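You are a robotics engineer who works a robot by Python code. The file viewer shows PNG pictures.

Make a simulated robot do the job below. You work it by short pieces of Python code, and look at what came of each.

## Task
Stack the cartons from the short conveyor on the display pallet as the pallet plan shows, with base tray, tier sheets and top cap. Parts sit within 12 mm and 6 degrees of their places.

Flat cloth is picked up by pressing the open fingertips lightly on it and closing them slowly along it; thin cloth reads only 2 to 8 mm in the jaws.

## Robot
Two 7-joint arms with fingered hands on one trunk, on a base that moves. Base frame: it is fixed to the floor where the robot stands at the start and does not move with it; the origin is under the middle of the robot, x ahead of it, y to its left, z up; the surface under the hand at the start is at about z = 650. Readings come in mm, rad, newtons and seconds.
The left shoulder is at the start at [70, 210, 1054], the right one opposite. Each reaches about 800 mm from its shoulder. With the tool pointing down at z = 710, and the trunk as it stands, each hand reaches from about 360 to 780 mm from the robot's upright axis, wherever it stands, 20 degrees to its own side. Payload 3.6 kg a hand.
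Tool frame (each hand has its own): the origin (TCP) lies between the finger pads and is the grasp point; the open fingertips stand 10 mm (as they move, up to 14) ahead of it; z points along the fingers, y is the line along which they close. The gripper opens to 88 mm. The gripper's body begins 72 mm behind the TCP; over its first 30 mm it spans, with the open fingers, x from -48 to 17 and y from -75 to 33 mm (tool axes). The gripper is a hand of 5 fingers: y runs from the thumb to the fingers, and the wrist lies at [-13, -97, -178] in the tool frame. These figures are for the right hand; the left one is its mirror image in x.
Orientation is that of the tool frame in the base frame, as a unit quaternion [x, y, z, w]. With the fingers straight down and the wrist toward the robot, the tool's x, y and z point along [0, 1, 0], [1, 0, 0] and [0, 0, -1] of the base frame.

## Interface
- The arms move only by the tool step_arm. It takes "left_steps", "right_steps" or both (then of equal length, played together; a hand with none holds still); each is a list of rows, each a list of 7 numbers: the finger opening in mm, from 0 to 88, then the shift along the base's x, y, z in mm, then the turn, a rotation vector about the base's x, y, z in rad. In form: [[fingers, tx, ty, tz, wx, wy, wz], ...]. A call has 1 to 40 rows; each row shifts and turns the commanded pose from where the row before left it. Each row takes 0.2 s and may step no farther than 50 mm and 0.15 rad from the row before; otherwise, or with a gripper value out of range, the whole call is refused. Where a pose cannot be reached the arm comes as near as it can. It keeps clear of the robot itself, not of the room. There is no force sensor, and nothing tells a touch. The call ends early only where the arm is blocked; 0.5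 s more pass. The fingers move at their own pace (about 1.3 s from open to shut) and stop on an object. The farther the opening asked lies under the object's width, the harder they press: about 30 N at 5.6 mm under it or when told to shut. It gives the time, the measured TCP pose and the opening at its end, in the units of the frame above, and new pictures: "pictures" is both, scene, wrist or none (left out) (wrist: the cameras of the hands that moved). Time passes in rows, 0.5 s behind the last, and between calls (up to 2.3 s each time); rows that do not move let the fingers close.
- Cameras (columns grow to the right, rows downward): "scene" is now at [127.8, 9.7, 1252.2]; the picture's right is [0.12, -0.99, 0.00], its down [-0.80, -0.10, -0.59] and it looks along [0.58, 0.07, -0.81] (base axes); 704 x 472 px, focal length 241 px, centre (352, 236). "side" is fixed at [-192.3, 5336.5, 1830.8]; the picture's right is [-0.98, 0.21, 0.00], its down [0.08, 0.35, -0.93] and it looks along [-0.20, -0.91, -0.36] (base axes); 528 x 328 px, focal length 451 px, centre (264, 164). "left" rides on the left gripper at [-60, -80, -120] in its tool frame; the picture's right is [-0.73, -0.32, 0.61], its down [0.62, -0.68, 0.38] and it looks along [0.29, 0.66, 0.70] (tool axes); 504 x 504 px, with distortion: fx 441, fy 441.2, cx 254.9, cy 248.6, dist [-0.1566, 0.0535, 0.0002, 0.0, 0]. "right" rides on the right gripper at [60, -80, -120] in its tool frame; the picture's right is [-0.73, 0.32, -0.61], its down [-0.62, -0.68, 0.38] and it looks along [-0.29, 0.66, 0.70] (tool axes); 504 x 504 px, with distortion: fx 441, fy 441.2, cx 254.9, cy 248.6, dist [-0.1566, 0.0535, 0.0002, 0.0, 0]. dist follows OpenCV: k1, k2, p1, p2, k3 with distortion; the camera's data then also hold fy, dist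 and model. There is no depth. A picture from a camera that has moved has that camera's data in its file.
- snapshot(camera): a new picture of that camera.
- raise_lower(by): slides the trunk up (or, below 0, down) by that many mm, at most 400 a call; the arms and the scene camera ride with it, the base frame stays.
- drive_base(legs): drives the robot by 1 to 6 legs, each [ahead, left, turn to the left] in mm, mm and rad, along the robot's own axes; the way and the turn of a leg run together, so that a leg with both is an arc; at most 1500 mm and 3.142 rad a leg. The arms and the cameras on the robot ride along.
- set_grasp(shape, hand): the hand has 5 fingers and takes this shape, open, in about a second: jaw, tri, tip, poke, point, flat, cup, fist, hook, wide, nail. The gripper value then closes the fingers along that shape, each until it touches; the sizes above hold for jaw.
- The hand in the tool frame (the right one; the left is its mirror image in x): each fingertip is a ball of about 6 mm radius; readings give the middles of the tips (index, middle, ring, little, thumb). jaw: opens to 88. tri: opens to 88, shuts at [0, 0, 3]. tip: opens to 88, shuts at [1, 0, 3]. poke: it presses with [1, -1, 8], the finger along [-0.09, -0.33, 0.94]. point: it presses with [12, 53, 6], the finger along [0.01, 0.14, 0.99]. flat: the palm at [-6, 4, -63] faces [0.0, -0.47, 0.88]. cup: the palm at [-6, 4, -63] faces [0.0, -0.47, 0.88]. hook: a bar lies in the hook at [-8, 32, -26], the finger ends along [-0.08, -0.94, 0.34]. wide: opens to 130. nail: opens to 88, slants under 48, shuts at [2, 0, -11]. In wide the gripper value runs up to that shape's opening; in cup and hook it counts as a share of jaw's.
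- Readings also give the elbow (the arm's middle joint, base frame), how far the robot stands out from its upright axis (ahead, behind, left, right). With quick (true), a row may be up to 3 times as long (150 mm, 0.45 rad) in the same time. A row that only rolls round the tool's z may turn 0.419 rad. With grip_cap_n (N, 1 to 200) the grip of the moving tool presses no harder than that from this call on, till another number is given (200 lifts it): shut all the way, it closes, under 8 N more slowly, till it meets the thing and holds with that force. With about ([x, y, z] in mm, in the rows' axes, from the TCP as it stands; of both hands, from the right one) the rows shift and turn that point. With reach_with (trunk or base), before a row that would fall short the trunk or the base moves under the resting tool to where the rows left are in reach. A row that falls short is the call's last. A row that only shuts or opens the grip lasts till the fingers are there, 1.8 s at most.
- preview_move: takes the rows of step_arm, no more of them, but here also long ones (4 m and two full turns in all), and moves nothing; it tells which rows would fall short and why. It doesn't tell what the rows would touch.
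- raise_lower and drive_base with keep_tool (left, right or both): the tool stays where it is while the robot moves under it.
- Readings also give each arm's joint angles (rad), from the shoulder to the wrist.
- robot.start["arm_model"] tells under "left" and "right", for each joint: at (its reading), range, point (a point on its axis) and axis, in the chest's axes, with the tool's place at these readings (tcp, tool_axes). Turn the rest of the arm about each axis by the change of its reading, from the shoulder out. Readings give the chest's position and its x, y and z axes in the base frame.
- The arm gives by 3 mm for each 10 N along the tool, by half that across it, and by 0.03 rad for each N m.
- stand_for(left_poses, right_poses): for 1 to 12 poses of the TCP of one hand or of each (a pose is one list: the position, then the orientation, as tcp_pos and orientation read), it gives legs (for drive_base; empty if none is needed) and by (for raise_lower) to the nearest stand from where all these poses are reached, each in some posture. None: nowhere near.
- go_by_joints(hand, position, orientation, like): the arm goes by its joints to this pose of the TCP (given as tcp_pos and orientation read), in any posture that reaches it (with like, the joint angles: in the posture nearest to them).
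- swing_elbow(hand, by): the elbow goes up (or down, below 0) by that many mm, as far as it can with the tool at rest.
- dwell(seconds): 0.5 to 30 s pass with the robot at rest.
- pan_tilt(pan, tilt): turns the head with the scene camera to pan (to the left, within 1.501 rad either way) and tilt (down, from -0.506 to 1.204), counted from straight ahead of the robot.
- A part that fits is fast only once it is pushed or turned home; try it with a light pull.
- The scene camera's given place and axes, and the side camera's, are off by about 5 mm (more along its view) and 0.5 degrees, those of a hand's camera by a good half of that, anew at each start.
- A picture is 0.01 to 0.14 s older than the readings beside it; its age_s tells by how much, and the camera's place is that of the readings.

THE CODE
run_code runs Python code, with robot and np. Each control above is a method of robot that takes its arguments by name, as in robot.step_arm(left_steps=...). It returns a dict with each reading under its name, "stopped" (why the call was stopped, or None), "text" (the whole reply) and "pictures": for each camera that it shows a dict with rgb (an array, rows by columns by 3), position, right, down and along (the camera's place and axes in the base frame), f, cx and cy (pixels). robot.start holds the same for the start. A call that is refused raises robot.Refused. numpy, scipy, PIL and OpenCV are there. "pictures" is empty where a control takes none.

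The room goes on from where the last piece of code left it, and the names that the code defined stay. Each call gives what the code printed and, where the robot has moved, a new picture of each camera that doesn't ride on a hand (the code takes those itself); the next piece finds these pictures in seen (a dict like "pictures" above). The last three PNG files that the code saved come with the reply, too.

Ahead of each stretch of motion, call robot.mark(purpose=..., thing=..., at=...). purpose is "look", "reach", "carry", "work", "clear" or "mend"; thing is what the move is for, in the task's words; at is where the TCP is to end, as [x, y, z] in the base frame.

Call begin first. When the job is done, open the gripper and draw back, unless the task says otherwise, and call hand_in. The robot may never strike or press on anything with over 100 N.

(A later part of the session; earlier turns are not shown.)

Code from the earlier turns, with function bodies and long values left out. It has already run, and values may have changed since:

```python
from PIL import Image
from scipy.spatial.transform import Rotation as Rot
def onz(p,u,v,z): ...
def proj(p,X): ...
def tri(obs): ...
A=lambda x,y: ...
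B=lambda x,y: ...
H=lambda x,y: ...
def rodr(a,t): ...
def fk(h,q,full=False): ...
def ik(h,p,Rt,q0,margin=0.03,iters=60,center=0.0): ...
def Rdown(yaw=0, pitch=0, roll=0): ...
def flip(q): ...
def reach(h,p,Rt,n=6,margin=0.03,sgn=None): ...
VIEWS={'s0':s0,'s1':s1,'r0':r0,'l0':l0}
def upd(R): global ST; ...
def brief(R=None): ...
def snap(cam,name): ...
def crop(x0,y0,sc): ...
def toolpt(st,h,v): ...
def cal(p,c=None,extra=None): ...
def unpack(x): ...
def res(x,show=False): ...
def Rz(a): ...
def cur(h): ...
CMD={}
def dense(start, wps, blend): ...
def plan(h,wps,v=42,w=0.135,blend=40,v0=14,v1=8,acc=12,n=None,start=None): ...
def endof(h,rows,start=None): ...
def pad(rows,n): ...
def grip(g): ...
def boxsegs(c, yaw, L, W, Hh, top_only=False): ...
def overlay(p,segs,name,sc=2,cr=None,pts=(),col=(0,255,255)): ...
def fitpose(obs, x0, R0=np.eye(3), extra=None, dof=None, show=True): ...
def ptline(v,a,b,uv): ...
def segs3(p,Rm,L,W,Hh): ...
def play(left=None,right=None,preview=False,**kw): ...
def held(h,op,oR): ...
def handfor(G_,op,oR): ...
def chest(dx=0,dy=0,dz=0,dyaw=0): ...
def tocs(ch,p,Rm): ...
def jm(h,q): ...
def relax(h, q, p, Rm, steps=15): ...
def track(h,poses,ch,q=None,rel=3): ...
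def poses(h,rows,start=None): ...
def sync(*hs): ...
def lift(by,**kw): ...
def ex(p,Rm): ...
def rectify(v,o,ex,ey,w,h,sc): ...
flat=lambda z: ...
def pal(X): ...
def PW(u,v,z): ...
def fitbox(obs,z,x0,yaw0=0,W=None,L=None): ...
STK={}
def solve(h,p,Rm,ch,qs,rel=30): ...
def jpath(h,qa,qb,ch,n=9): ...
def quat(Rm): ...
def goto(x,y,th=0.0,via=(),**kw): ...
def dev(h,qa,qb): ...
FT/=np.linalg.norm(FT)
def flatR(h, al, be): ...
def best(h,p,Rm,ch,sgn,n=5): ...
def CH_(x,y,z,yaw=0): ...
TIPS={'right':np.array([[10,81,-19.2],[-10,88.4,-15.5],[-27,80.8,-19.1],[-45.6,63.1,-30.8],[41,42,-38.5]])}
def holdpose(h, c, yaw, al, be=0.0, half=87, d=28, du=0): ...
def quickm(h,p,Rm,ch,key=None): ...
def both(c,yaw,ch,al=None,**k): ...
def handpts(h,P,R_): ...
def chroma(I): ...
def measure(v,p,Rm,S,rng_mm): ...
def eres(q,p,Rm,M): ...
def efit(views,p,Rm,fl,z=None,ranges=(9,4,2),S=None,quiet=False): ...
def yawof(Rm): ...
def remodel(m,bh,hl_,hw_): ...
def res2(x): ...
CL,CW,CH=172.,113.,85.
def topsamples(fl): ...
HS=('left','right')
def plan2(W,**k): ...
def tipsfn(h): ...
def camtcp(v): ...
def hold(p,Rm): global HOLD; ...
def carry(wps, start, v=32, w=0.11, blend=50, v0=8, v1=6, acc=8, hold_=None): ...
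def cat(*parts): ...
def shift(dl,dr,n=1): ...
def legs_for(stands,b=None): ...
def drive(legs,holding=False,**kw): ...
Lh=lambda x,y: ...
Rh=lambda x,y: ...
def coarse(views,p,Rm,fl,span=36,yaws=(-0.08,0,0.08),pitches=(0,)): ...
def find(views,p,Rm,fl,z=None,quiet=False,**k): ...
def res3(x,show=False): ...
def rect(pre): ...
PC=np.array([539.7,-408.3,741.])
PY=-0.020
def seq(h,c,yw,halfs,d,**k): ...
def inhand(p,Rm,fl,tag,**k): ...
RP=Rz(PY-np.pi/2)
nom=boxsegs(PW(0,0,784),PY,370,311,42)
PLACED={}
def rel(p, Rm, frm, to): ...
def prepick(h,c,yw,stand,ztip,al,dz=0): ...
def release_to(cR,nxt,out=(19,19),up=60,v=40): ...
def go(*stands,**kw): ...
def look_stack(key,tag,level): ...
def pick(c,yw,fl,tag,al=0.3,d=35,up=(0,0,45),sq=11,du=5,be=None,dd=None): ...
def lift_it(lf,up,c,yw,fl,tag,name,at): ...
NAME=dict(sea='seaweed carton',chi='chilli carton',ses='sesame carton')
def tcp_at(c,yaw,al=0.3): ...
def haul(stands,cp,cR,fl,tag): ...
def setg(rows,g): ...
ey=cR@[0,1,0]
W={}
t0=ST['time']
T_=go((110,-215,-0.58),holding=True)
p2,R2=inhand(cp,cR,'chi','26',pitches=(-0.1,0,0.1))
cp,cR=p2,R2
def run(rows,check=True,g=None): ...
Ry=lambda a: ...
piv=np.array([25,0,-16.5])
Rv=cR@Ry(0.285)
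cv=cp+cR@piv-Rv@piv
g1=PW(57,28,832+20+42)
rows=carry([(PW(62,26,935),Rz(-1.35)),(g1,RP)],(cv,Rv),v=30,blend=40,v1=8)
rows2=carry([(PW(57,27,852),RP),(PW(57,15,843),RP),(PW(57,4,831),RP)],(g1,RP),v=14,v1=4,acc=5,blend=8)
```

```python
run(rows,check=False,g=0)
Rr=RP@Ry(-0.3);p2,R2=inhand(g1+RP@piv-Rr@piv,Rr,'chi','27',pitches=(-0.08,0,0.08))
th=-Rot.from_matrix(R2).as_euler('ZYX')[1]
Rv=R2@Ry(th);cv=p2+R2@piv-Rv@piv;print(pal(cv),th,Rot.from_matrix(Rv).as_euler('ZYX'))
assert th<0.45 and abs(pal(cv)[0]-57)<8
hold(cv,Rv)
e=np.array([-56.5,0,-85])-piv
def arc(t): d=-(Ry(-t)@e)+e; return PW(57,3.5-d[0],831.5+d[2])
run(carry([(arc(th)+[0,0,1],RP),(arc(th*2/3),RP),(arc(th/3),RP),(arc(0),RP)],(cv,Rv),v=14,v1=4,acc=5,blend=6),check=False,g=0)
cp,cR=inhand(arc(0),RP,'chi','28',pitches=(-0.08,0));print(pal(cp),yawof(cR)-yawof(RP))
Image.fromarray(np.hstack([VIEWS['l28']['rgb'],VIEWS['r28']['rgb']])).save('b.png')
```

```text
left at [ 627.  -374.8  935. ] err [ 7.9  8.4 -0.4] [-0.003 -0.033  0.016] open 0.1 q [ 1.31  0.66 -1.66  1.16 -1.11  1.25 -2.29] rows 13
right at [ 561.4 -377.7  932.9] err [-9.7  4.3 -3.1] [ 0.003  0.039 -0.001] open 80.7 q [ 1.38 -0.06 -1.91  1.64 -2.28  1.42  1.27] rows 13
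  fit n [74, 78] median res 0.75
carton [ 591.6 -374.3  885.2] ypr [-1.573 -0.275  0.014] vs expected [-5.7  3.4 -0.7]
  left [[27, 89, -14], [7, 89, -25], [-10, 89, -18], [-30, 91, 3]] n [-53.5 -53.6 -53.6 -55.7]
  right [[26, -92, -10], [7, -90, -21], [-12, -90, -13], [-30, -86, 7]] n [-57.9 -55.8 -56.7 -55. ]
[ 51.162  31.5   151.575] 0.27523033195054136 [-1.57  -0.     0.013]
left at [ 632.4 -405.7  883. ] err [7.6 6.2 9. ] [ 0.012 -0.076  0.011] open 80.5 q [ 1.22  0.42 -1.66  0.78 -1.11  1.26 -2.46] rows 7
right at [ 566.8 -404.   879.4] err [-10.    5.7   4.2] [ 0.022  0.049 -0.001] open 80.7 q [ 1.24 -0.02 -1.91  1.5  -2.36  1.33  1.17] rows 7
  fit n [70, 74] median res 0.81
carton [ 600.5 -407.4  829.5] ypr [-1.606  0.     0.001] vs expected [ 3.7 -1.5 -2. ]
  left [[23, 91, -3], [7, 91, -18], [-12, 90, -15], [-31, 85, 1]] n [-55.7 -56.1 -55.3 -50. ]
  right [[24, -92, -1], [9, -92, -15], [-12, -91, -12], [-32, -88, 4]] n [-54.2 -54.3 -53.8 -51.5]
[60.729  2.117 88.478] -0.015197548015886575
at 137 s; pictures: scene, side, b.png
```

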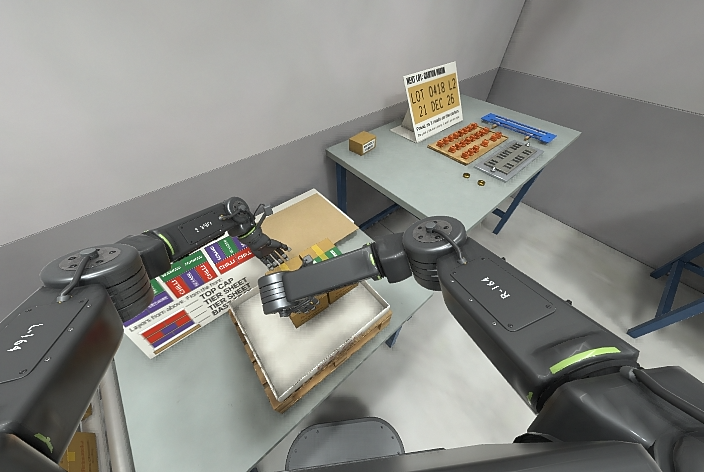

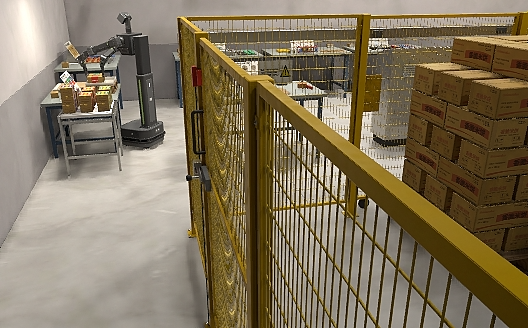

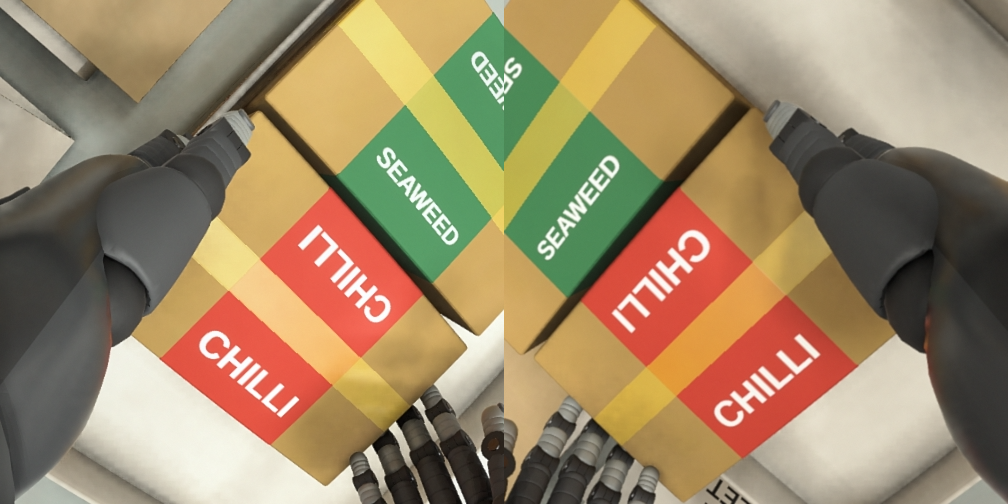

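```python
TOE=0.012;BE=0.0
def holdpose(h,c,yaw,al,be=0.0,half=87,d=28,du=0,toe=None):
    sgn=1 if h=='right' else -1;toe=TOE if toe is None else toe
    R0=Rz(-sgn*toe)@flatR(h,al,be);T=TIPS[h]@R0.T
    ref=np.array([T[:3,0].mean()-4*np.sin(al)/0.39,T[:3,1].mean()+sgn*6,T[1,2]])
    return np.array(c,float)+Rz(yaw)@(np.array([du,-sgn*half,-d])-ref),Rz(yaw)@R0
TIPS['right']=np.array([[10,80.9,-20],[-9.6,88.5,-15.7],[-27.3,81,-19.4],[-45.9,63.1,-30.7],[34,47,-40.3]]);TIPS['left']=TIPS['right']*[-1,1,1]
p_,R_=holdpose('right',[0,0,0],0,0.4,BE,half=86,d=35,du=3);print((p_+TIPS['right']@R_.T).round(1))
def release_to(cR,nxt,out=(21,21),up=60,v=40,ease=0):
    ey=Rz(yawof(cR))@[0,1,0];W={}
    for h,sg,o in (('left',1,out[0]),('right',-1,out[1])):
        p,Rm=CMD[h]['p'],CMD[h]['R']
        W[h]=[(p+sg*o*ey+[0,0,ease],Rm),(p+sg*(o+3)*ey+[0,0,up],Rm),nxt[h]]
    a={h:plan(h,W[h][:1],v=11,v0=9,v1=11,n=2) for h in HS};st={h:endof(h,a[h]) for h in HS}
    n=max(len(plan(h,W[h][1:],start=st[h],v=v,blend=30,v0=18,v1=12)) for h in HS)
    b={h:plan(h,W[h][1:],start=st[h],v=v,blend=30,v0=18,v1=12,n=n) for h in HS}
    return run(cat(a,b),g=0)
def verify(key,p,Rm,fl,tag,nominal):
    vs=[snap(k,k[0]+tag) for k in ('scene','left','right')]
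    for k in list(PLACED)+[key]:
        if k[:2]!=key[:2]: continue
        p0,R0,f=PLACED[k] if k!=key else (p,Rm,fl)
        p_,R_=find(vs,p0,Rz(yawof(R0)),f,span=9,yaws=(0,),quiet=True);PLACED[k]=(p_,R_,f)
        print(k,f,pal(p_).round(1)+[0,0,PC[2]],'yaw',round((yawof(R_)-PY+np.pi/4)%(np.pi/2)-np.pi/4,3),'tilt',Rot.from_matrix(R_).as_euler('ZYX')[1:].round(3))
c,yw=STK['seaR'];stand=(0,150,0);al=0.4
for sd_ in ((0,150,0),(-30,150,0),(20,130,0)): print(sd_,both(c,yw,CH_(*sd_[:2],1255),al,d=35),both(c+[0,0,60],yw,CH_(*sd_[:2],1255),al,d=0))
robot.mark(purpose="clear",thing="chilli carton",at=list(prepick('right',c,yw,stand,875,al)[0]))
release_to(cR,{h:prepick(h,c,yw,stand,875,al) for h in HS},out=(24,24),ease=12,up=70)
verify('L1M',cp,cR,'chi','29',None)
overlay(VIEWS['s29'],nom+boxsegs(PC,PY,400,317,89,True),'a.png',5,(200,215,420,435))
```

```text
[[ 23.3 -92.4 -19.3]
 [  8.6 -92.  -35. ]
 [-10.9 -91.5 -34.2]
 [-36.3 -92.8 -22. ]
 [ 30.  -94.4  26.4]]
(0, 150, 0) [0.49, 0.21] [0.27, 0.36]
(-30, 150, 0) [0.59, 0.29] [0.37, 0.41]
(20, 130, 0) [0.45, 0.16] [0.22, 0.34]
left at [ 556.  -294.5  944.5] err [-1.   7.3  0.7] [-0.002 -0.008 -0.001] open 80.5 q [ 1.3   1.3  -1.9   2.22 -2.19  0.59 -0.49] rows 14
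right at [ 490.5 -400.9  943.3] err [-2.5  3.1 -0.5] [-0.003  0.004  0.005] open 0.0 q [ 1.59  0.39 -2.18  2.08 -2.54  0.77  0.52] rows 14
L1R sea [  60.3 -116.1  834. ] yaw -0.0 tilt [-0.023  0.   ]
L1M chi [ 58.6   2.2 832.8] yaw -0.019 tilt [-0.004 -0.004]
at 140 s; pictures: scene, side, a.png
```

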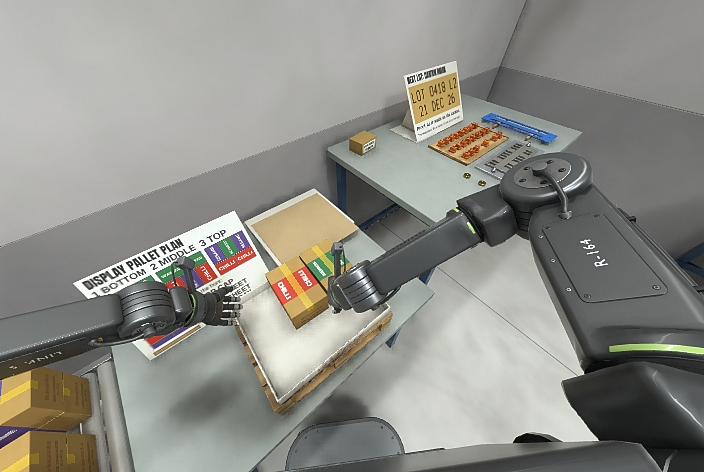

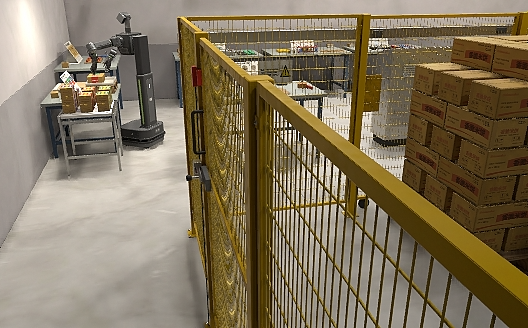

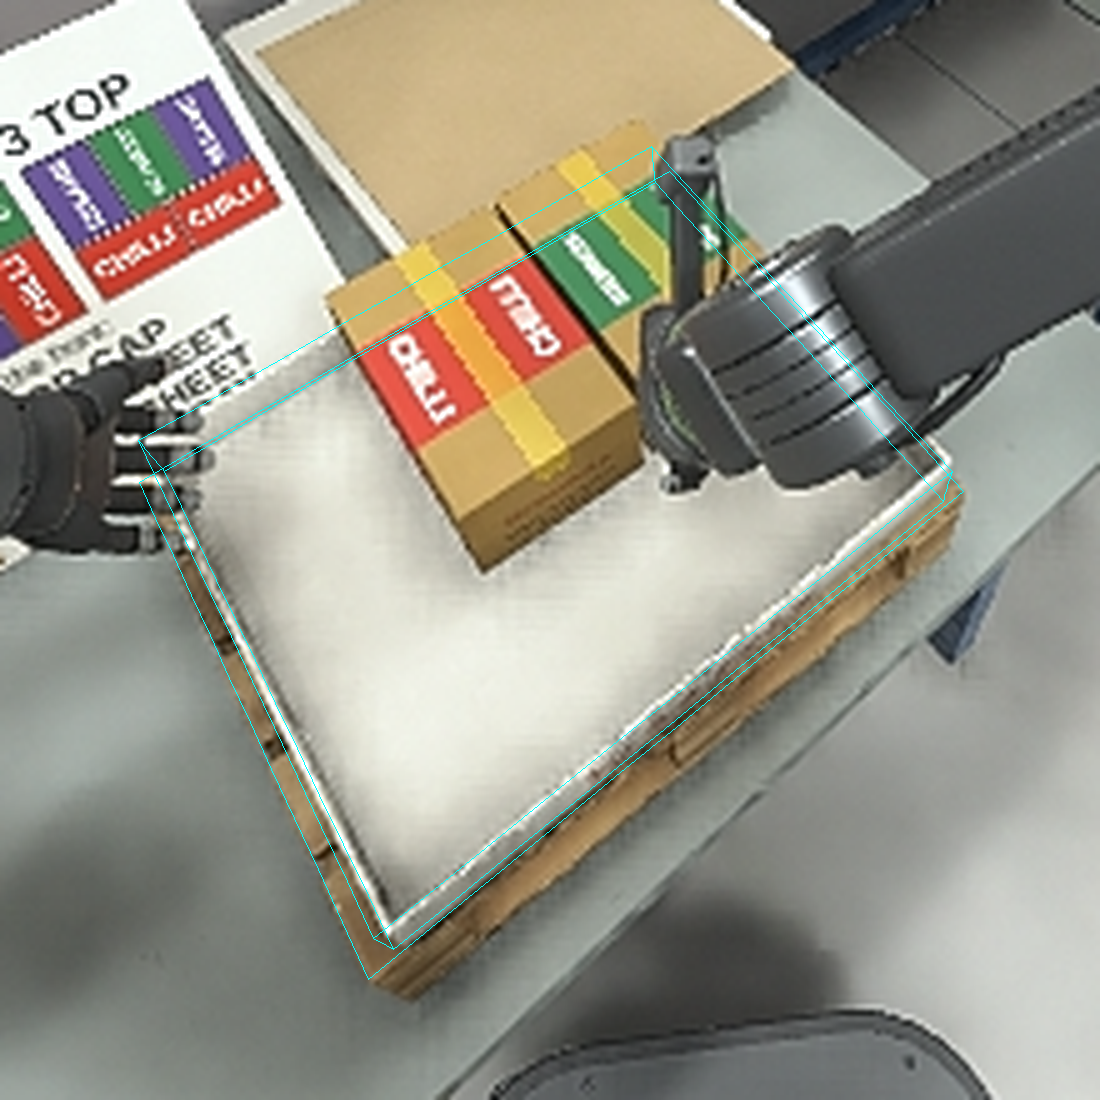

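```python
print(legs_for([(-25,150,0)])[1],legs_for([(110,-150,-0.62)],(-25,150,0))[1],legs_for([(100,-130,-0.62)],(-25,150,0))[1])
for sd_ in ((110,-150,-0.62),(100,-130,-0.62),(90,-110,-0.62),(90,-130,-0.5)): print(sd_,legs_for([sd_],(-25,150,0))[1].round(),[both(PW(58.5,117,832),PY-np.pi/2,CH_(*sd_[:2],1255,sd_[2]),a,d=35) for a in (0.3,0.4,0.5)])
robot.mark(purpose="reach",thing="seaweed carton",at=list(tcp_at(c,yw,0.4)))
go((-25,150,0))
c,yw=look_stack('seaR','30',2)
```

```text
48.63366967787172 39.35312174120784 41.382761124835724
(110, -150, -0.62) 39.0 [[0.22, 0.15], [0.24, 0.08], [0.25, 0.01]]
(100, -130, -0.62) 41.0 [[0.19, 0.19], [0.22, 0.12], [0.23, 0.04]]
(90, -110, -0.62) 43.0 [[0.15, 0.22], [0.18, 0.15], [0.2, 0.09]]
(90, -130, -0.5) 51.0 [[-1.0, 0.24], [0.1, 0.18], [0.13, 0.1]]
clearance 49
Traceback (most recent call last):
  File "code64", line 5, in <module>
    go((-25,150,0))
    ~~^^^^^^^^^^^^^
  File "code55", line 4, in go
    assert cl>kw.pop('need',52)
           ^^^^^^^^^^^^^^^^^^^^
AssertionError
at 140 s; pictures: none, as the robot has not moved
```

```python
print(legs_for([(-60,150,0)])[1],[legs_for([sd_],(-60,150,0))[1].round() for sd_ in ((90,-120,-0.62),(85,-110,-0.65),(95,-140,-0.6))])
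go((-60,150,0))
c,yw=look_stack('seaR','30',2)
```

```text
66.46872959815926 [np.float64(59.0), np.float64(59.0), np.float64(61.0)]
clearance 66
base [-69.1, 157.3, -0.007] t 143.1
  fit n [92, 78, 83] median res 0.63
seaR [426.5 266.4 820.7] [0.023 0.003 0.005] vs [-1.  -1.  -0.5]
at 143 s; pictures: scene, side
```

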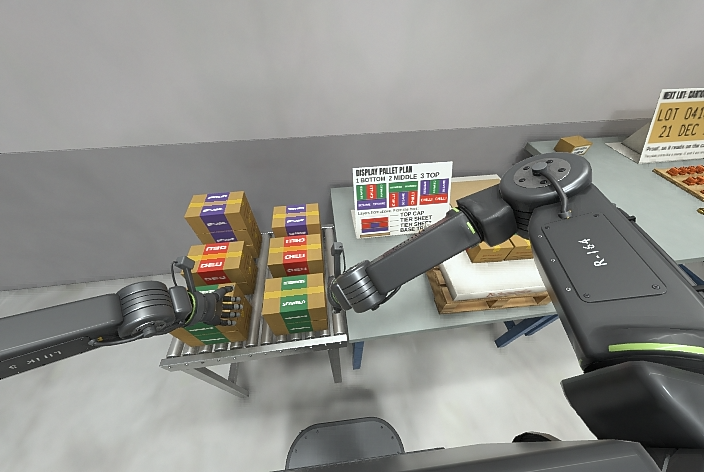

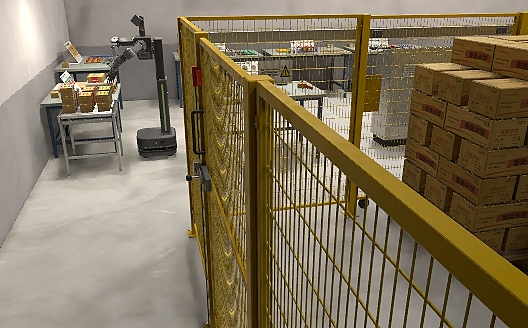

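```python
def pick(c,yw,al=0.4,d=35,up=(0,0,45),sq=13,du=3,be=None,dd=None,name=None,at=None):
    be=be or {h:BE for h in HS};dd=dd or {h:d for h in HS}
    hp=lambda h,x,dz=0:holdpose(h,np.array(c)+[0,0,dz],yw,al,be[h],half=86+x,d=dd[h],du=du)
    rows=plan2({h:[hp(h,18,dd[h]+22),hp(h,12,4),hp(h,4)] for h in HS},v=38,blend=[35,8],v1=9)
    st={h:endof(h,rows[h]) for h in HS}
    sqz={h:plan(h,[hp(h,-sq)],start=st[h],v=8,v0=6,v1=4,n=3) for h in HS}
    up=np.array(up,float)
    lf={h:plan(h,[(st[h]['p']+[0,0,up[2]*0.7],),(st[h]['p']+up,)],start=st[h],v=36,v0=8,v1=10,acc=12,blend=40) for h in HS}
    rows=setg(cat(rows,sqz),0);lf=setg(lf,0)
    R=robot.preview_move(left_steps=cat(rows,lf)['left'][:40],right_steps=cat(rows,lf)['right'][:40])
    if not R['text'].startswith('every'): print(R['text']);raise RuntimeError('out of reach')
    play(**rows)
    robot.mark(purpose="carry",thing=name,at=[float(x) for x in at])
    play(**lf);cp,cR=np.array(c)+up,Rz(yw);hold(cp,cR);return cp,cR
def inhand(p,Rm,fl,tag,pitches=None,**k):
    l,r=snap('left','l'+tag),snap('right','r'+tag)
    if pitches: p2,R2=find([l,r],p,Rm,fl,span=12,yaws=(0,),pitches=pitches,quiet=True)
    else: p2,R2=efit([l,r],p,Rm,fl,ranges=(10,5,2.5),quiet=True)
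    Ms=[measure(v,p2,R2,topsamples(fl),2) for v in (l,r)];nn=[0 if M is None else len(M[0]) for M in Ms]
    print('t',ST['time'],'carton',p2.round(1),'ypr',Rot.from_matrix(R2).as_euler('ZYX').round(3),'vs expected',(p2-p).round(1),'n',nn)
    for v in (l,r):
        h=v['cam'];P,Rh_=camtcp(v);print(' ',h,np.array([R2.T@(P+Rh_@t-p2) for t in ST[h+'_fingertips'][:4]]).round().astype(int).tolist())
    if sum(nn)<100:
        if pitches is None: return inhand(p,Rm,fl,tag,pitches=(-0.2,-0.1,0,0.1,0.2))
        raise RuntimeError('poor fit')
    return p2,R2
tgt=PW(58.5,119,832)
cp,cR=pick(c,yw,0.4,35,(0,0,125),name=NAME['sea'],at=tcp_at(tgt,PY-np.pi/2,0.4))
T_=go((90,-120,-0.62),holding=True);cp,cR=T_(cp,cR)
cp,cR=inhand(cp,cR,'sea','31');hold(cp,cR)
```

```text
left at [418.6 294.8 855.5] err [2.1 5.3 1. ] [ 0.025 -0.     0.007] open 0.0 q [ 1.14  0.96 -1.84  1.83 -2.27  0.52 -0.4 ] rows 9
right at [419.8 237.9 853.9] err [ 2.2 -5.  -0.6] [-0.02   0.002 -0.005] open 0.0 q [ 1.36  0.25 -2.12  1.61 -2.44  0.6   0.25] rows 9
left at [417.1 296.8 978.8] err [ 0.6  7.3 -0.7] [0.029 0.001 0.007] open 80.4 q [ 1.41  1.09 -1.8   2.09 -2.03  0.74 -0.47] rows 6
right at [419.6 236.3 977.5] err [ 2.  -6.6 -2. ] [-0.026  0.003 -0.003] open 0.0 q [ 1.65  0.32 -2.08  1.86 -2.18  0.71  0.2 ] rows 6
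clearance 61
base [93.6, -115.9, -0.617] t 150.6
t 150.6 carton [ 561.  -308.6  943.5] ypr [-0.574 -0.008  0.003] vs expected [-1.3  1.8 -2.2] n [73, 71]
  left [[25, 90, -16], [11, 91, -32], [-10, 90, -30], [-34, 90, -18]]
  right [[22, -91, -16], [8, -90, -32], [-12, -89, -31], [-37, -89, -19]]
at 151 s; pictures: scene, side
```

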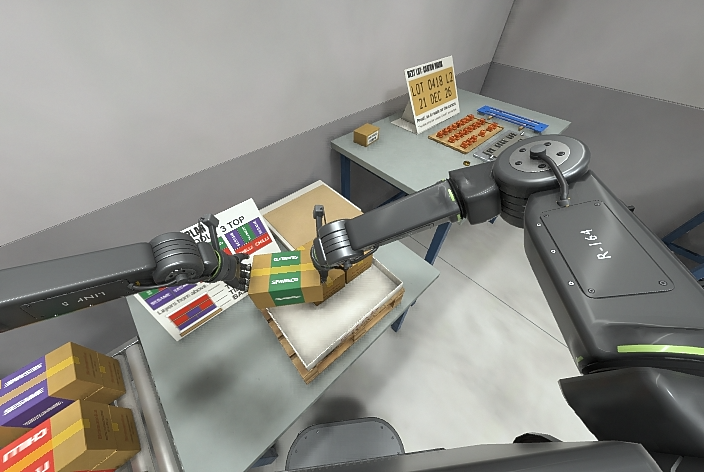

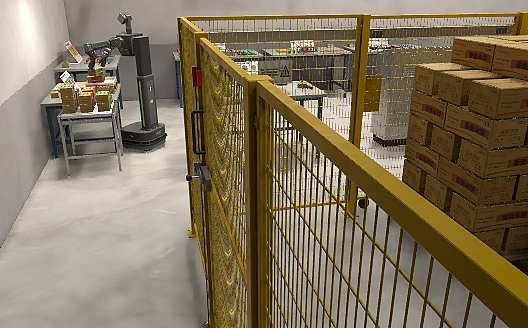

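```python
g1=PW(58.5,125,832+50)
run(carry([(PW(52,130,938),Rz(-1.35)),(PW(58,127,915),RP),(g1,RP)],(cp,cR),v=32,w=0.125,blend=25,v1=8),g=0)
cp,cR=inhand(g1,RP,'sea','32');print(pal(cp));hold(cp,cR)
l,r=VIEWS['l32'],VIEWS['r32']
pm,Rm_=efit([l,r],PLACED['L1M'][0],PLACED['L1M'][1],'chi',ranges=(5,2.5));print(pal(pm),yawof(Rm_)-yawof(RP))
overlay(VIEWS['l31'],nom,'l.png');overlay(VIEWS['r31'],nom,'r.png');overlay(l,nom,'a.png')
```

```text
left at [ 630.5 -275.2  919.5] err [6.9 3.  1.5] [ 0.001 -0.03   0.008] open 0.0 q [ 1.26  0.7  -1.64  1.08 -1.07  1.19 -2.44] rows 12
right at [ 569.5 -274.3  916.6] err [-7.5  2.4 -1.6] [0.002 0.03  0.006] open 0.1 q [ 1.31 -0.2  -1.92  1.42 -2.33  1.43  1.16] rows 12
t 153.7 carton [ 599.9 -283.9  882. ] ypr [-1.599  0.023  0.007] vs expected [-0.8  0.6 -0. ] n [70, 73]
  left [[24, 90, -14], [10, 91, -30], [-11, 90, -31], [-36, 89, -18]]
  right [[22, -90, -15], [9, -90, -31], [-12, -90, -32], [-37, -90, -19]]
[ 57.737 125.595 140.979]
  fit n [51, 58] median res 0.59
[58.46   3.029 91.498] -0.015086597529246681
at 154 s; pictures: scene, side, l.png, r.png, a.png
```

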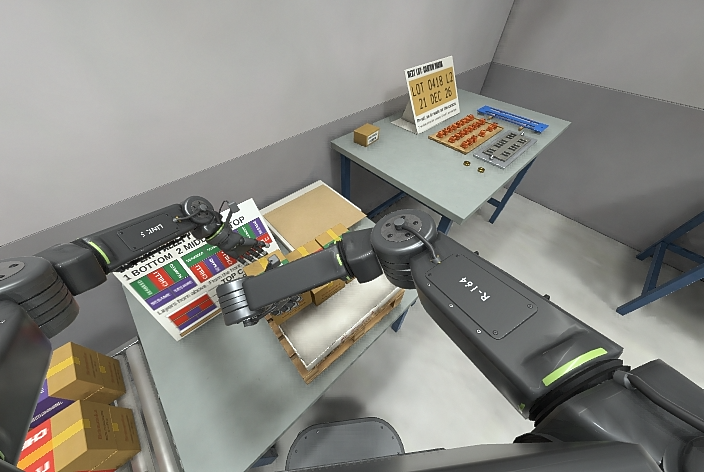

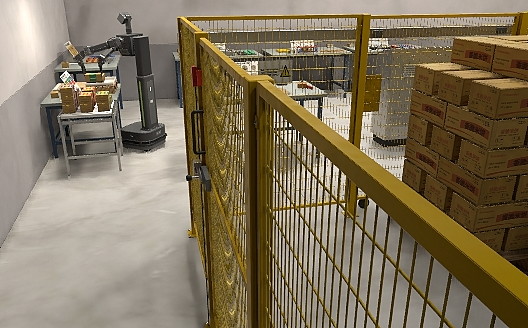

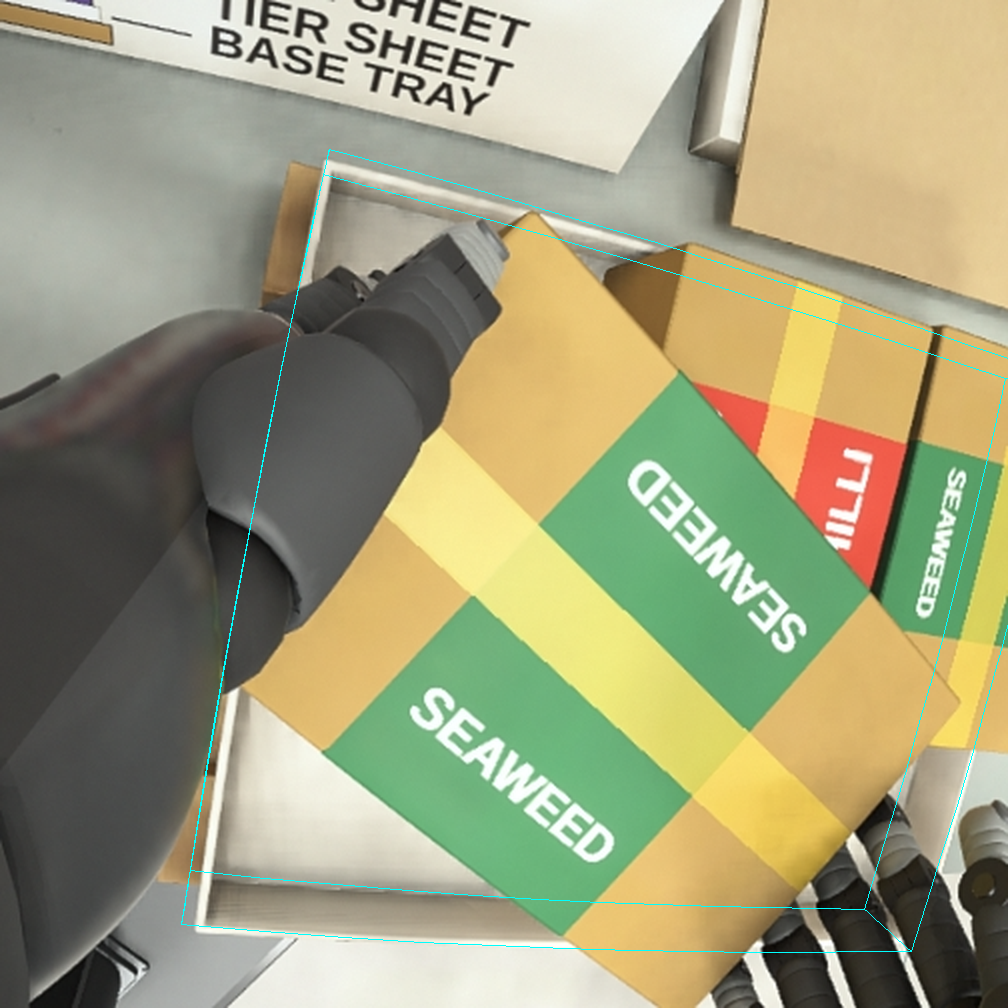

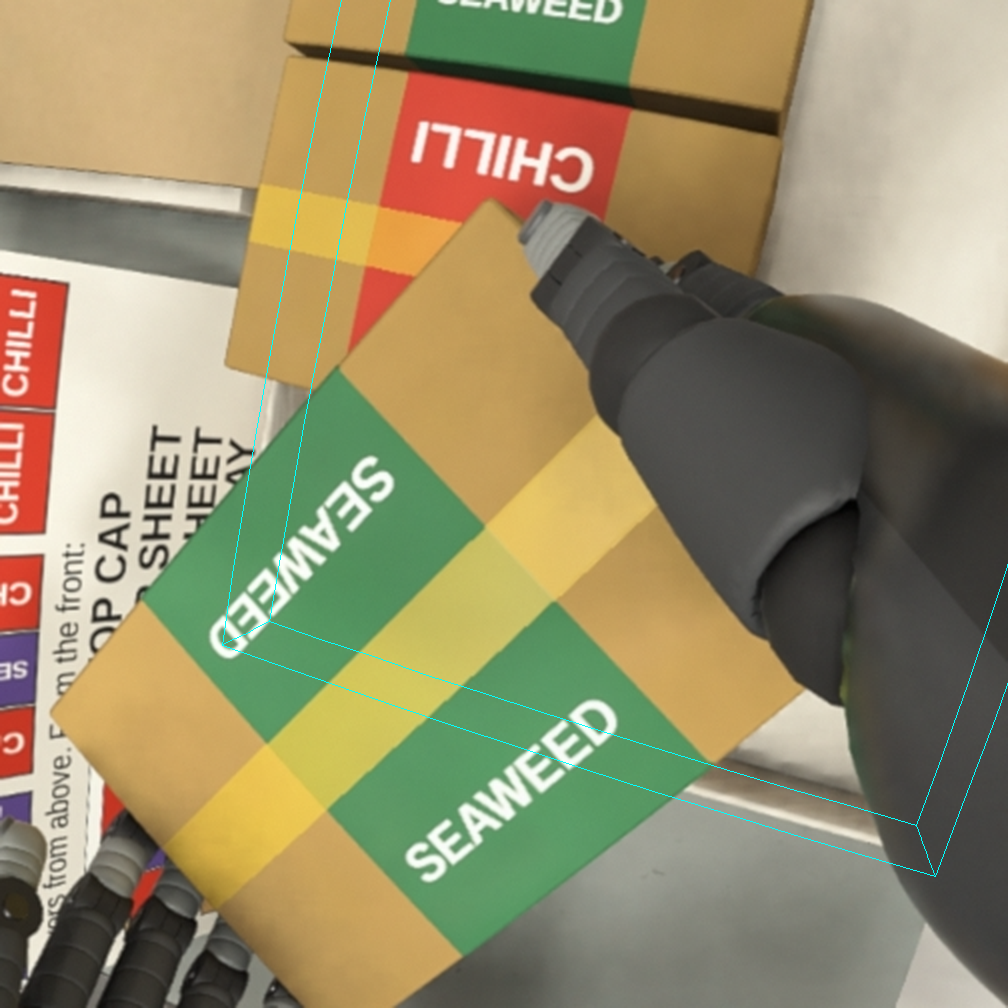

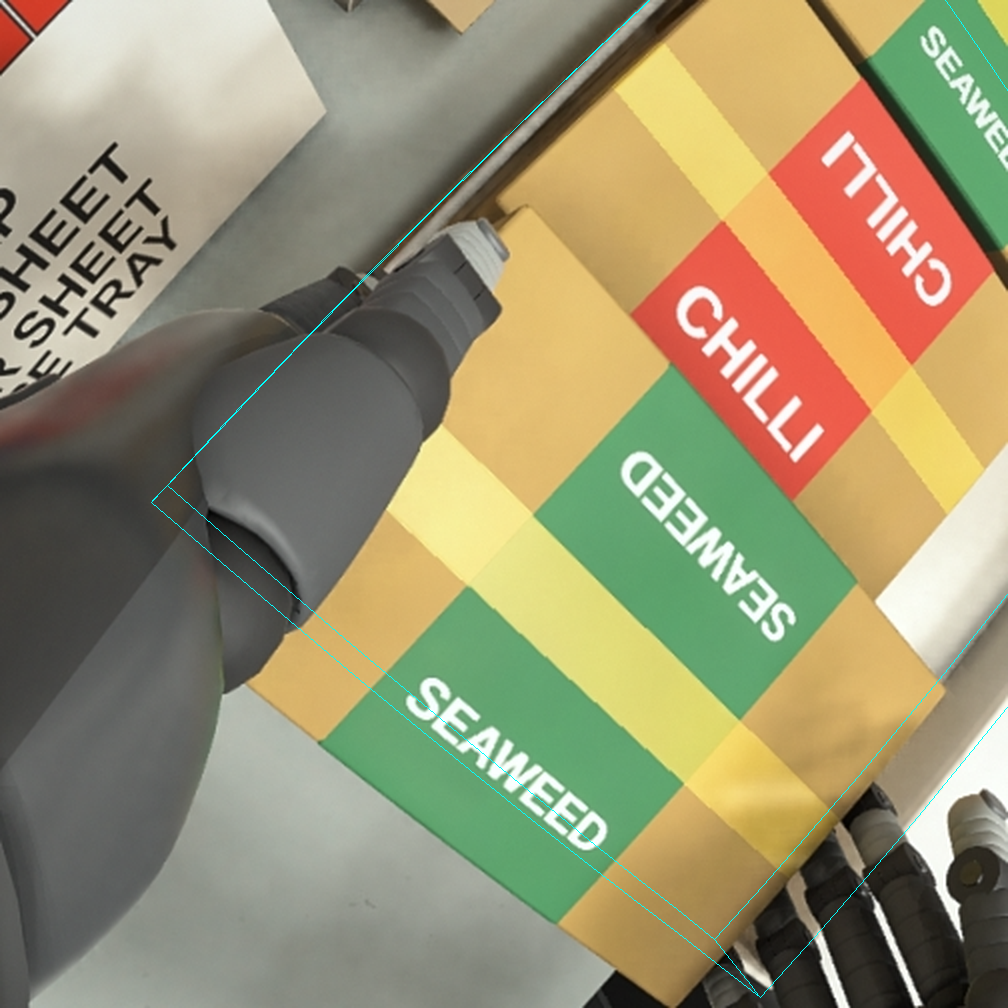

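```python
fin=PW(56.5,117,831.5)
a=carry([(PW(56.5,115,878),RP)],(cp,cR),v=7,v0=6,v1=3,acc=3)
b=carry([(PW(56.5,116.5,868),RP),(fin,RP)],(PW(56.5,115,878),RP),v=14,v0=5,v1=4,acc=5,blend=8)
run(cat(a,b),g=0,check=False)
cp,cR=inhand(fin,RP,'sea','33');print(pal(cp))
tp,tR=fitpose([(VIEWS['l31'],[155.5,185,0],H(329,160)),(VIEWS['l31'],[-155.5,185,0],H(195,931)),(VIEWS['l21'],[-155.5,-185,0],H(626,921)),(VIEWS['r21'],[155.5,-185,0],H(340,258)),(VIEWS['r21'],[155.5,185,0],H(277,938))],PW(0,0,784),Rz(PY),extra=lambda p,Rm:[Rm[2,0]*1000,Rm[2,1]*1000]);print(pal(tp),yawof(tR)-PY)
```

```text
left at [ 629.3 -283.1  868.8] err [6.9 2.7 1.6] [ 0.    -0.035  0.008] open 80.6 q [ 1.15  0.6  -1.62  0.9  -1.04  1.14 -2.56] rows 9
right at [ 567.3 -283.3  867.2] err [-8.5  1.3 -0.5] [0.006 0.03  0.002] open 80.7 q [ 1.11 -0.17 -1.87  1.31 -2.52  1.42  1.05] rows 9
t 156.2 carton [ 597.8 -293.2  831. ] ypr [-1.586  0.001  0.007] vs expected [-0.8 -0.8 -0.5] n [66, 73]
  left [[24, 90, -15], [10, 91, -32], [-10, 90, -30], [-36, 89, -19]]
  right [[22, -91, -12], [9, -91, -29], [-11, -91, -29], [-37, -90, -18]]
[ 55.751 116.205  90.009]
res [-1.3 -0.3  0.5  0.9  0.1 -0.1  0.9  0.2 -4.  -2.7  0.2 -0.2]
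[-0.142 -2.999 42.331] 0.01962269234391039
at 156 s; pictures: scene, side
```

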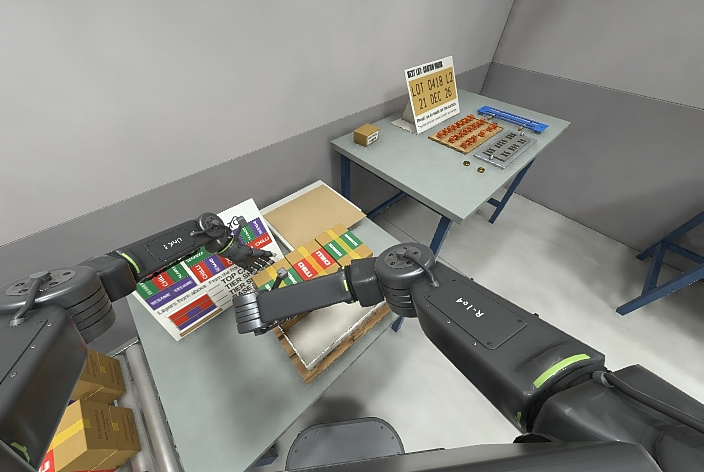

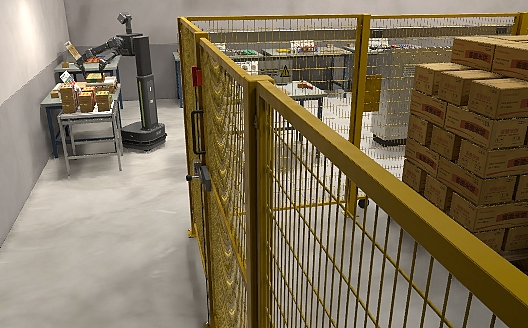

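```python
def tostand(pre,stand,via=None):
    legs,cl=legs_for([stand])
    if cl>52: return go(stand)
    for v_ in via or [(35,30,0),(30,60,0),(20,30,0),(35,-20,0),(0,60,0)]:
        if legs_for([v_,stand])[1]>52: return go(v_,stand)
    raise RuntimeError('no way')
c,yw=STK['sesL'];stand=(45,420,0);al=0.45
print(both(c,yw,CH_(*stand[:2],1255),al,d=35),both(c+[0,0,60],yw,CH_(*stand[:2],1255),al,d=0))
for sd_ in ((-40,-200,0),(-80,-200,0),(-40,-150,-0.2),(-80,-100,0)): print(sd_,both(PW(-90,88,832),PY,CH_(*sd_[:2],1255,sd_[2]),al,d=35),both(PW(-90,88,930),PY,CH_(*sd_[:2],1255,sd_[2]),al,d=35))
robot.mark(purpose="clear",thing="seaweed carton",at=list(prepick('right',c,yw,stand,950,al)[0]))
release_to(cR,{h:prepick(h,c,yw,stand,950,al) for h in HS},out=(22,22),ease=2,up=70)
verify('L1L',cp,cR,'sea','34',None)
overlay(VIEWS['s34'],nom+boxsegs(PC,PY,400,317,89,True),'a.png',5,(220,200,440,400))
robot.mark(purpose="reach",thing="sesame carton",at=list(tcp_at(c,yw,al)))
tostand(None,stand)
c,yw=look_stack('sesL','35',3)
```

```text
[0.58, 0.35] [0.46, 0.48]
(-40, -200, 0) [0.3, 0.63] [0.43, 0.44]
(-80, -200, 0) [0.42, 0.77] [0.49, 0.6]
(-40, -150, -0.2) [0.2, 0.73] [0.37, 0.57]
(-80, -100, 0) [0.44, 0.82] [0.49, 0.65]
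left at [ 758.  -373.8 1019.5] err [0.3 1.7 1.7] [ 0.001  0.004 -0.   ] open 0.0 q [ 1.51  0.66 -1.78  1.11 -1.23  0.75 -1.31] rows 14
right at [ 691.5 -476.1 1019.7] err [-0.8  0.6  1.9] [ 0.004 -0.001  0.005] open 0.1 q [ 1.46  0.15 -1.72  0.85 -1.42  0.77 -1.05] rows 14
L1R sea [  60.8 -116.8  834.2] yaw 0.001 tilt [-0.    -0.004]
L1M chi [ 58.6   0.  833.4] yaw -0.003 tilt [ 0.001 -0.014]
L1L sea [ 54.5 114.9 834.2] yaw 0.006 tilt [ 0.028 -0.011]
clearance 54
base [52.5, 424.4, -0.018] t 165.2
  fit n [92, 74, 79] median res 0.56
sesL [750.3 532.9 907. ] [0.041 0.    0.   ] vs [0.7 0.1 0.8]
at 165 s; pictures: scene, side, a.png
```

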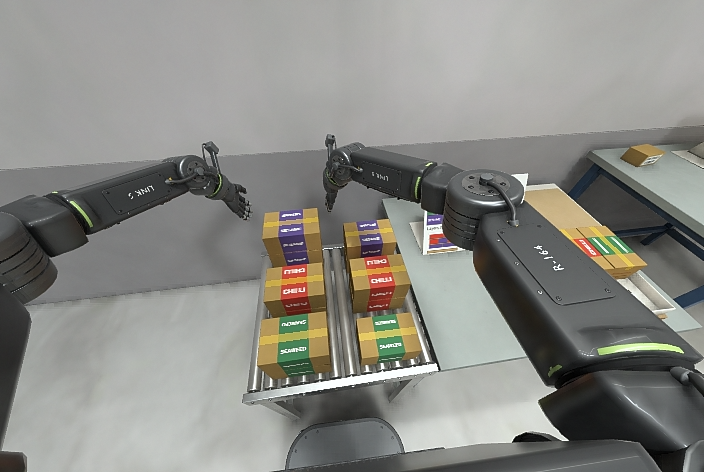

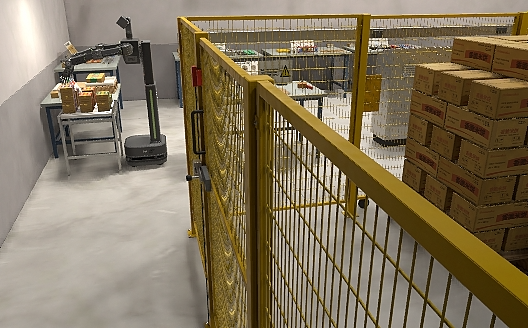

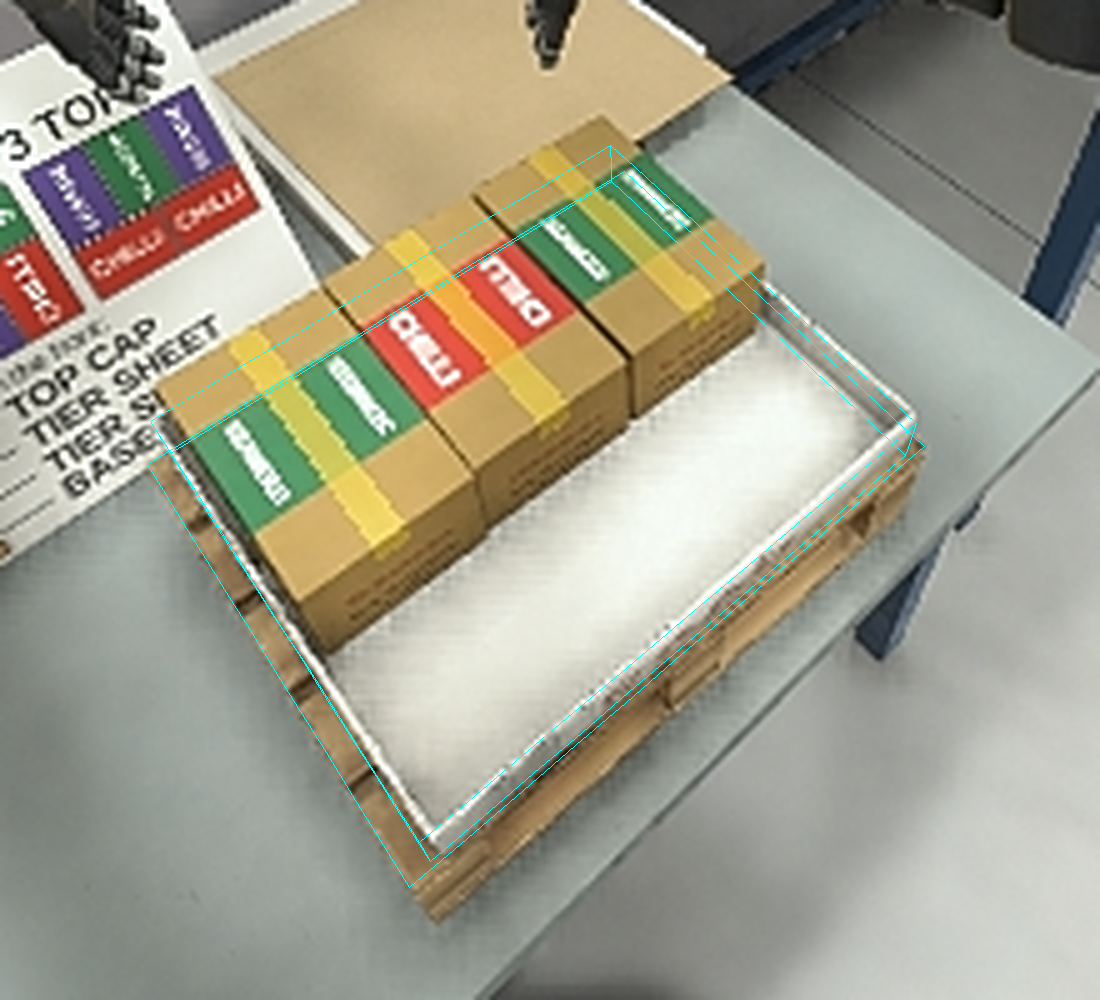

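```python
RL=Rz(PY);tgt=PW(-90.5,89,832)
cp,cR=pick(c,yw,al,35,(-150,-60,50),name=NAME['ses'],at=tcp_at(tgt,PY,al))
T_=go((-80,-230,0),holding=True);cp,cR=T_(cp,cR)
cp,cR=inhand(cp,cR,'ses','36');hold(cp,cR)
g1=PW(-97,84,832+50)
run(carry([(PW(-104,86,945),RL),(g1,RL)],(cp,cR),v=34,blend=45,v1=8),g=0)
cp,cR=inhand(g1,RL,'ses','37');print(pal(cp));hold(cp,cR)
s37=snap('scene','s37')
TR=boxsegs(PW(-0.1,-3,784),PY+0.02,370,311,42)
overlay(VIEWS['l37'],TR,'l.png');overlay(VIEWS['r37'],TR,'r.png');overlay(s37,TR+segs3(cp,cR,CL,CW,CH),'a.png',5,(270,220,490,380))
```

```text
left at [738.9 562.5 938. ] err [ 1.6  6.8 -1.8] [0.021 0.001 0.003] open 0.0 q [ 1.4   0.57 -1.84  1.06 -1.3   0.61 -1.25] rows 8
right at [741.4 503.7 937.6] err [ 2.2 -5.5 -2.2] [-0.022  0.002 -0.001] open 0.1 q [ 1.32 -0.05 -1.71  0.56 -1.43  0.71 -1.18] rows 8
left at [588.8 502.3 989.9] err [1.5 6.6 0.1] [0.03  0.004 0.006] open 0.0 q [ 1.62  0.81 -2.03  1.93 -2.08  0.65 -0.22] rows 8
right at [591.7 441.7 989.2] err [ 2.5 -7.5 -0.6] [-0.027  0.004 -0.01 ] open 0.1 q [ 1.58  0.51 -1.95  1.78 -2.04  0.69 -0.2 ] rows 8
clearance 74
base [-77.1, -228.5, 0.013] t 174.3
t 174.3 carton [ 471.8 -164.1  955.6] ypr [0.069 0.008 0.005] vs expected [ 2.9 -1.1 -1.4] n [73, 71]
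  left [[24, 89, -18], [9, 89, -34], [-11, 89, -36], [-36, 87, -25]]
  right [[25, -90, -15], [10, -91, -32], [-9, -90, -32], [-35, -89, -23]]
left at [ 435.1 -293.8  916.4] err [5.4 3.6 0.4] [0.032 0.004 0.003] open 0.0 q [ 1.39  0.37 -1.95  1.72 -2.36  0.74  0.06] rows 10
right at [ 433.7 -353.9  914.8] err [  4.8 -10.   -1.4] [-0.029  0.004 -0.014] open 80.8 q [ 1.47  0.93 -2.07  1.92 -2.26  0.52 -0.25] rows 10
t 177.0 carton [ 444.9 -325.2  881.4] ypr [-0.025  0.003  0.003] vs expected [ 0.5 -2.9 -0.6] n [68, 71]
  left [[23, 90, -16], [10, 89, -33], [-9, 89, -35], [-36, 89, -23]]
  right [[24, -90, -15], [10, -90, -32], [-9, -89, -33], [-35, -89, -22]]
[-96.399  81.141 140.424]
at 177 s; pictures: scene, side, l.png, r.png, a.png
```

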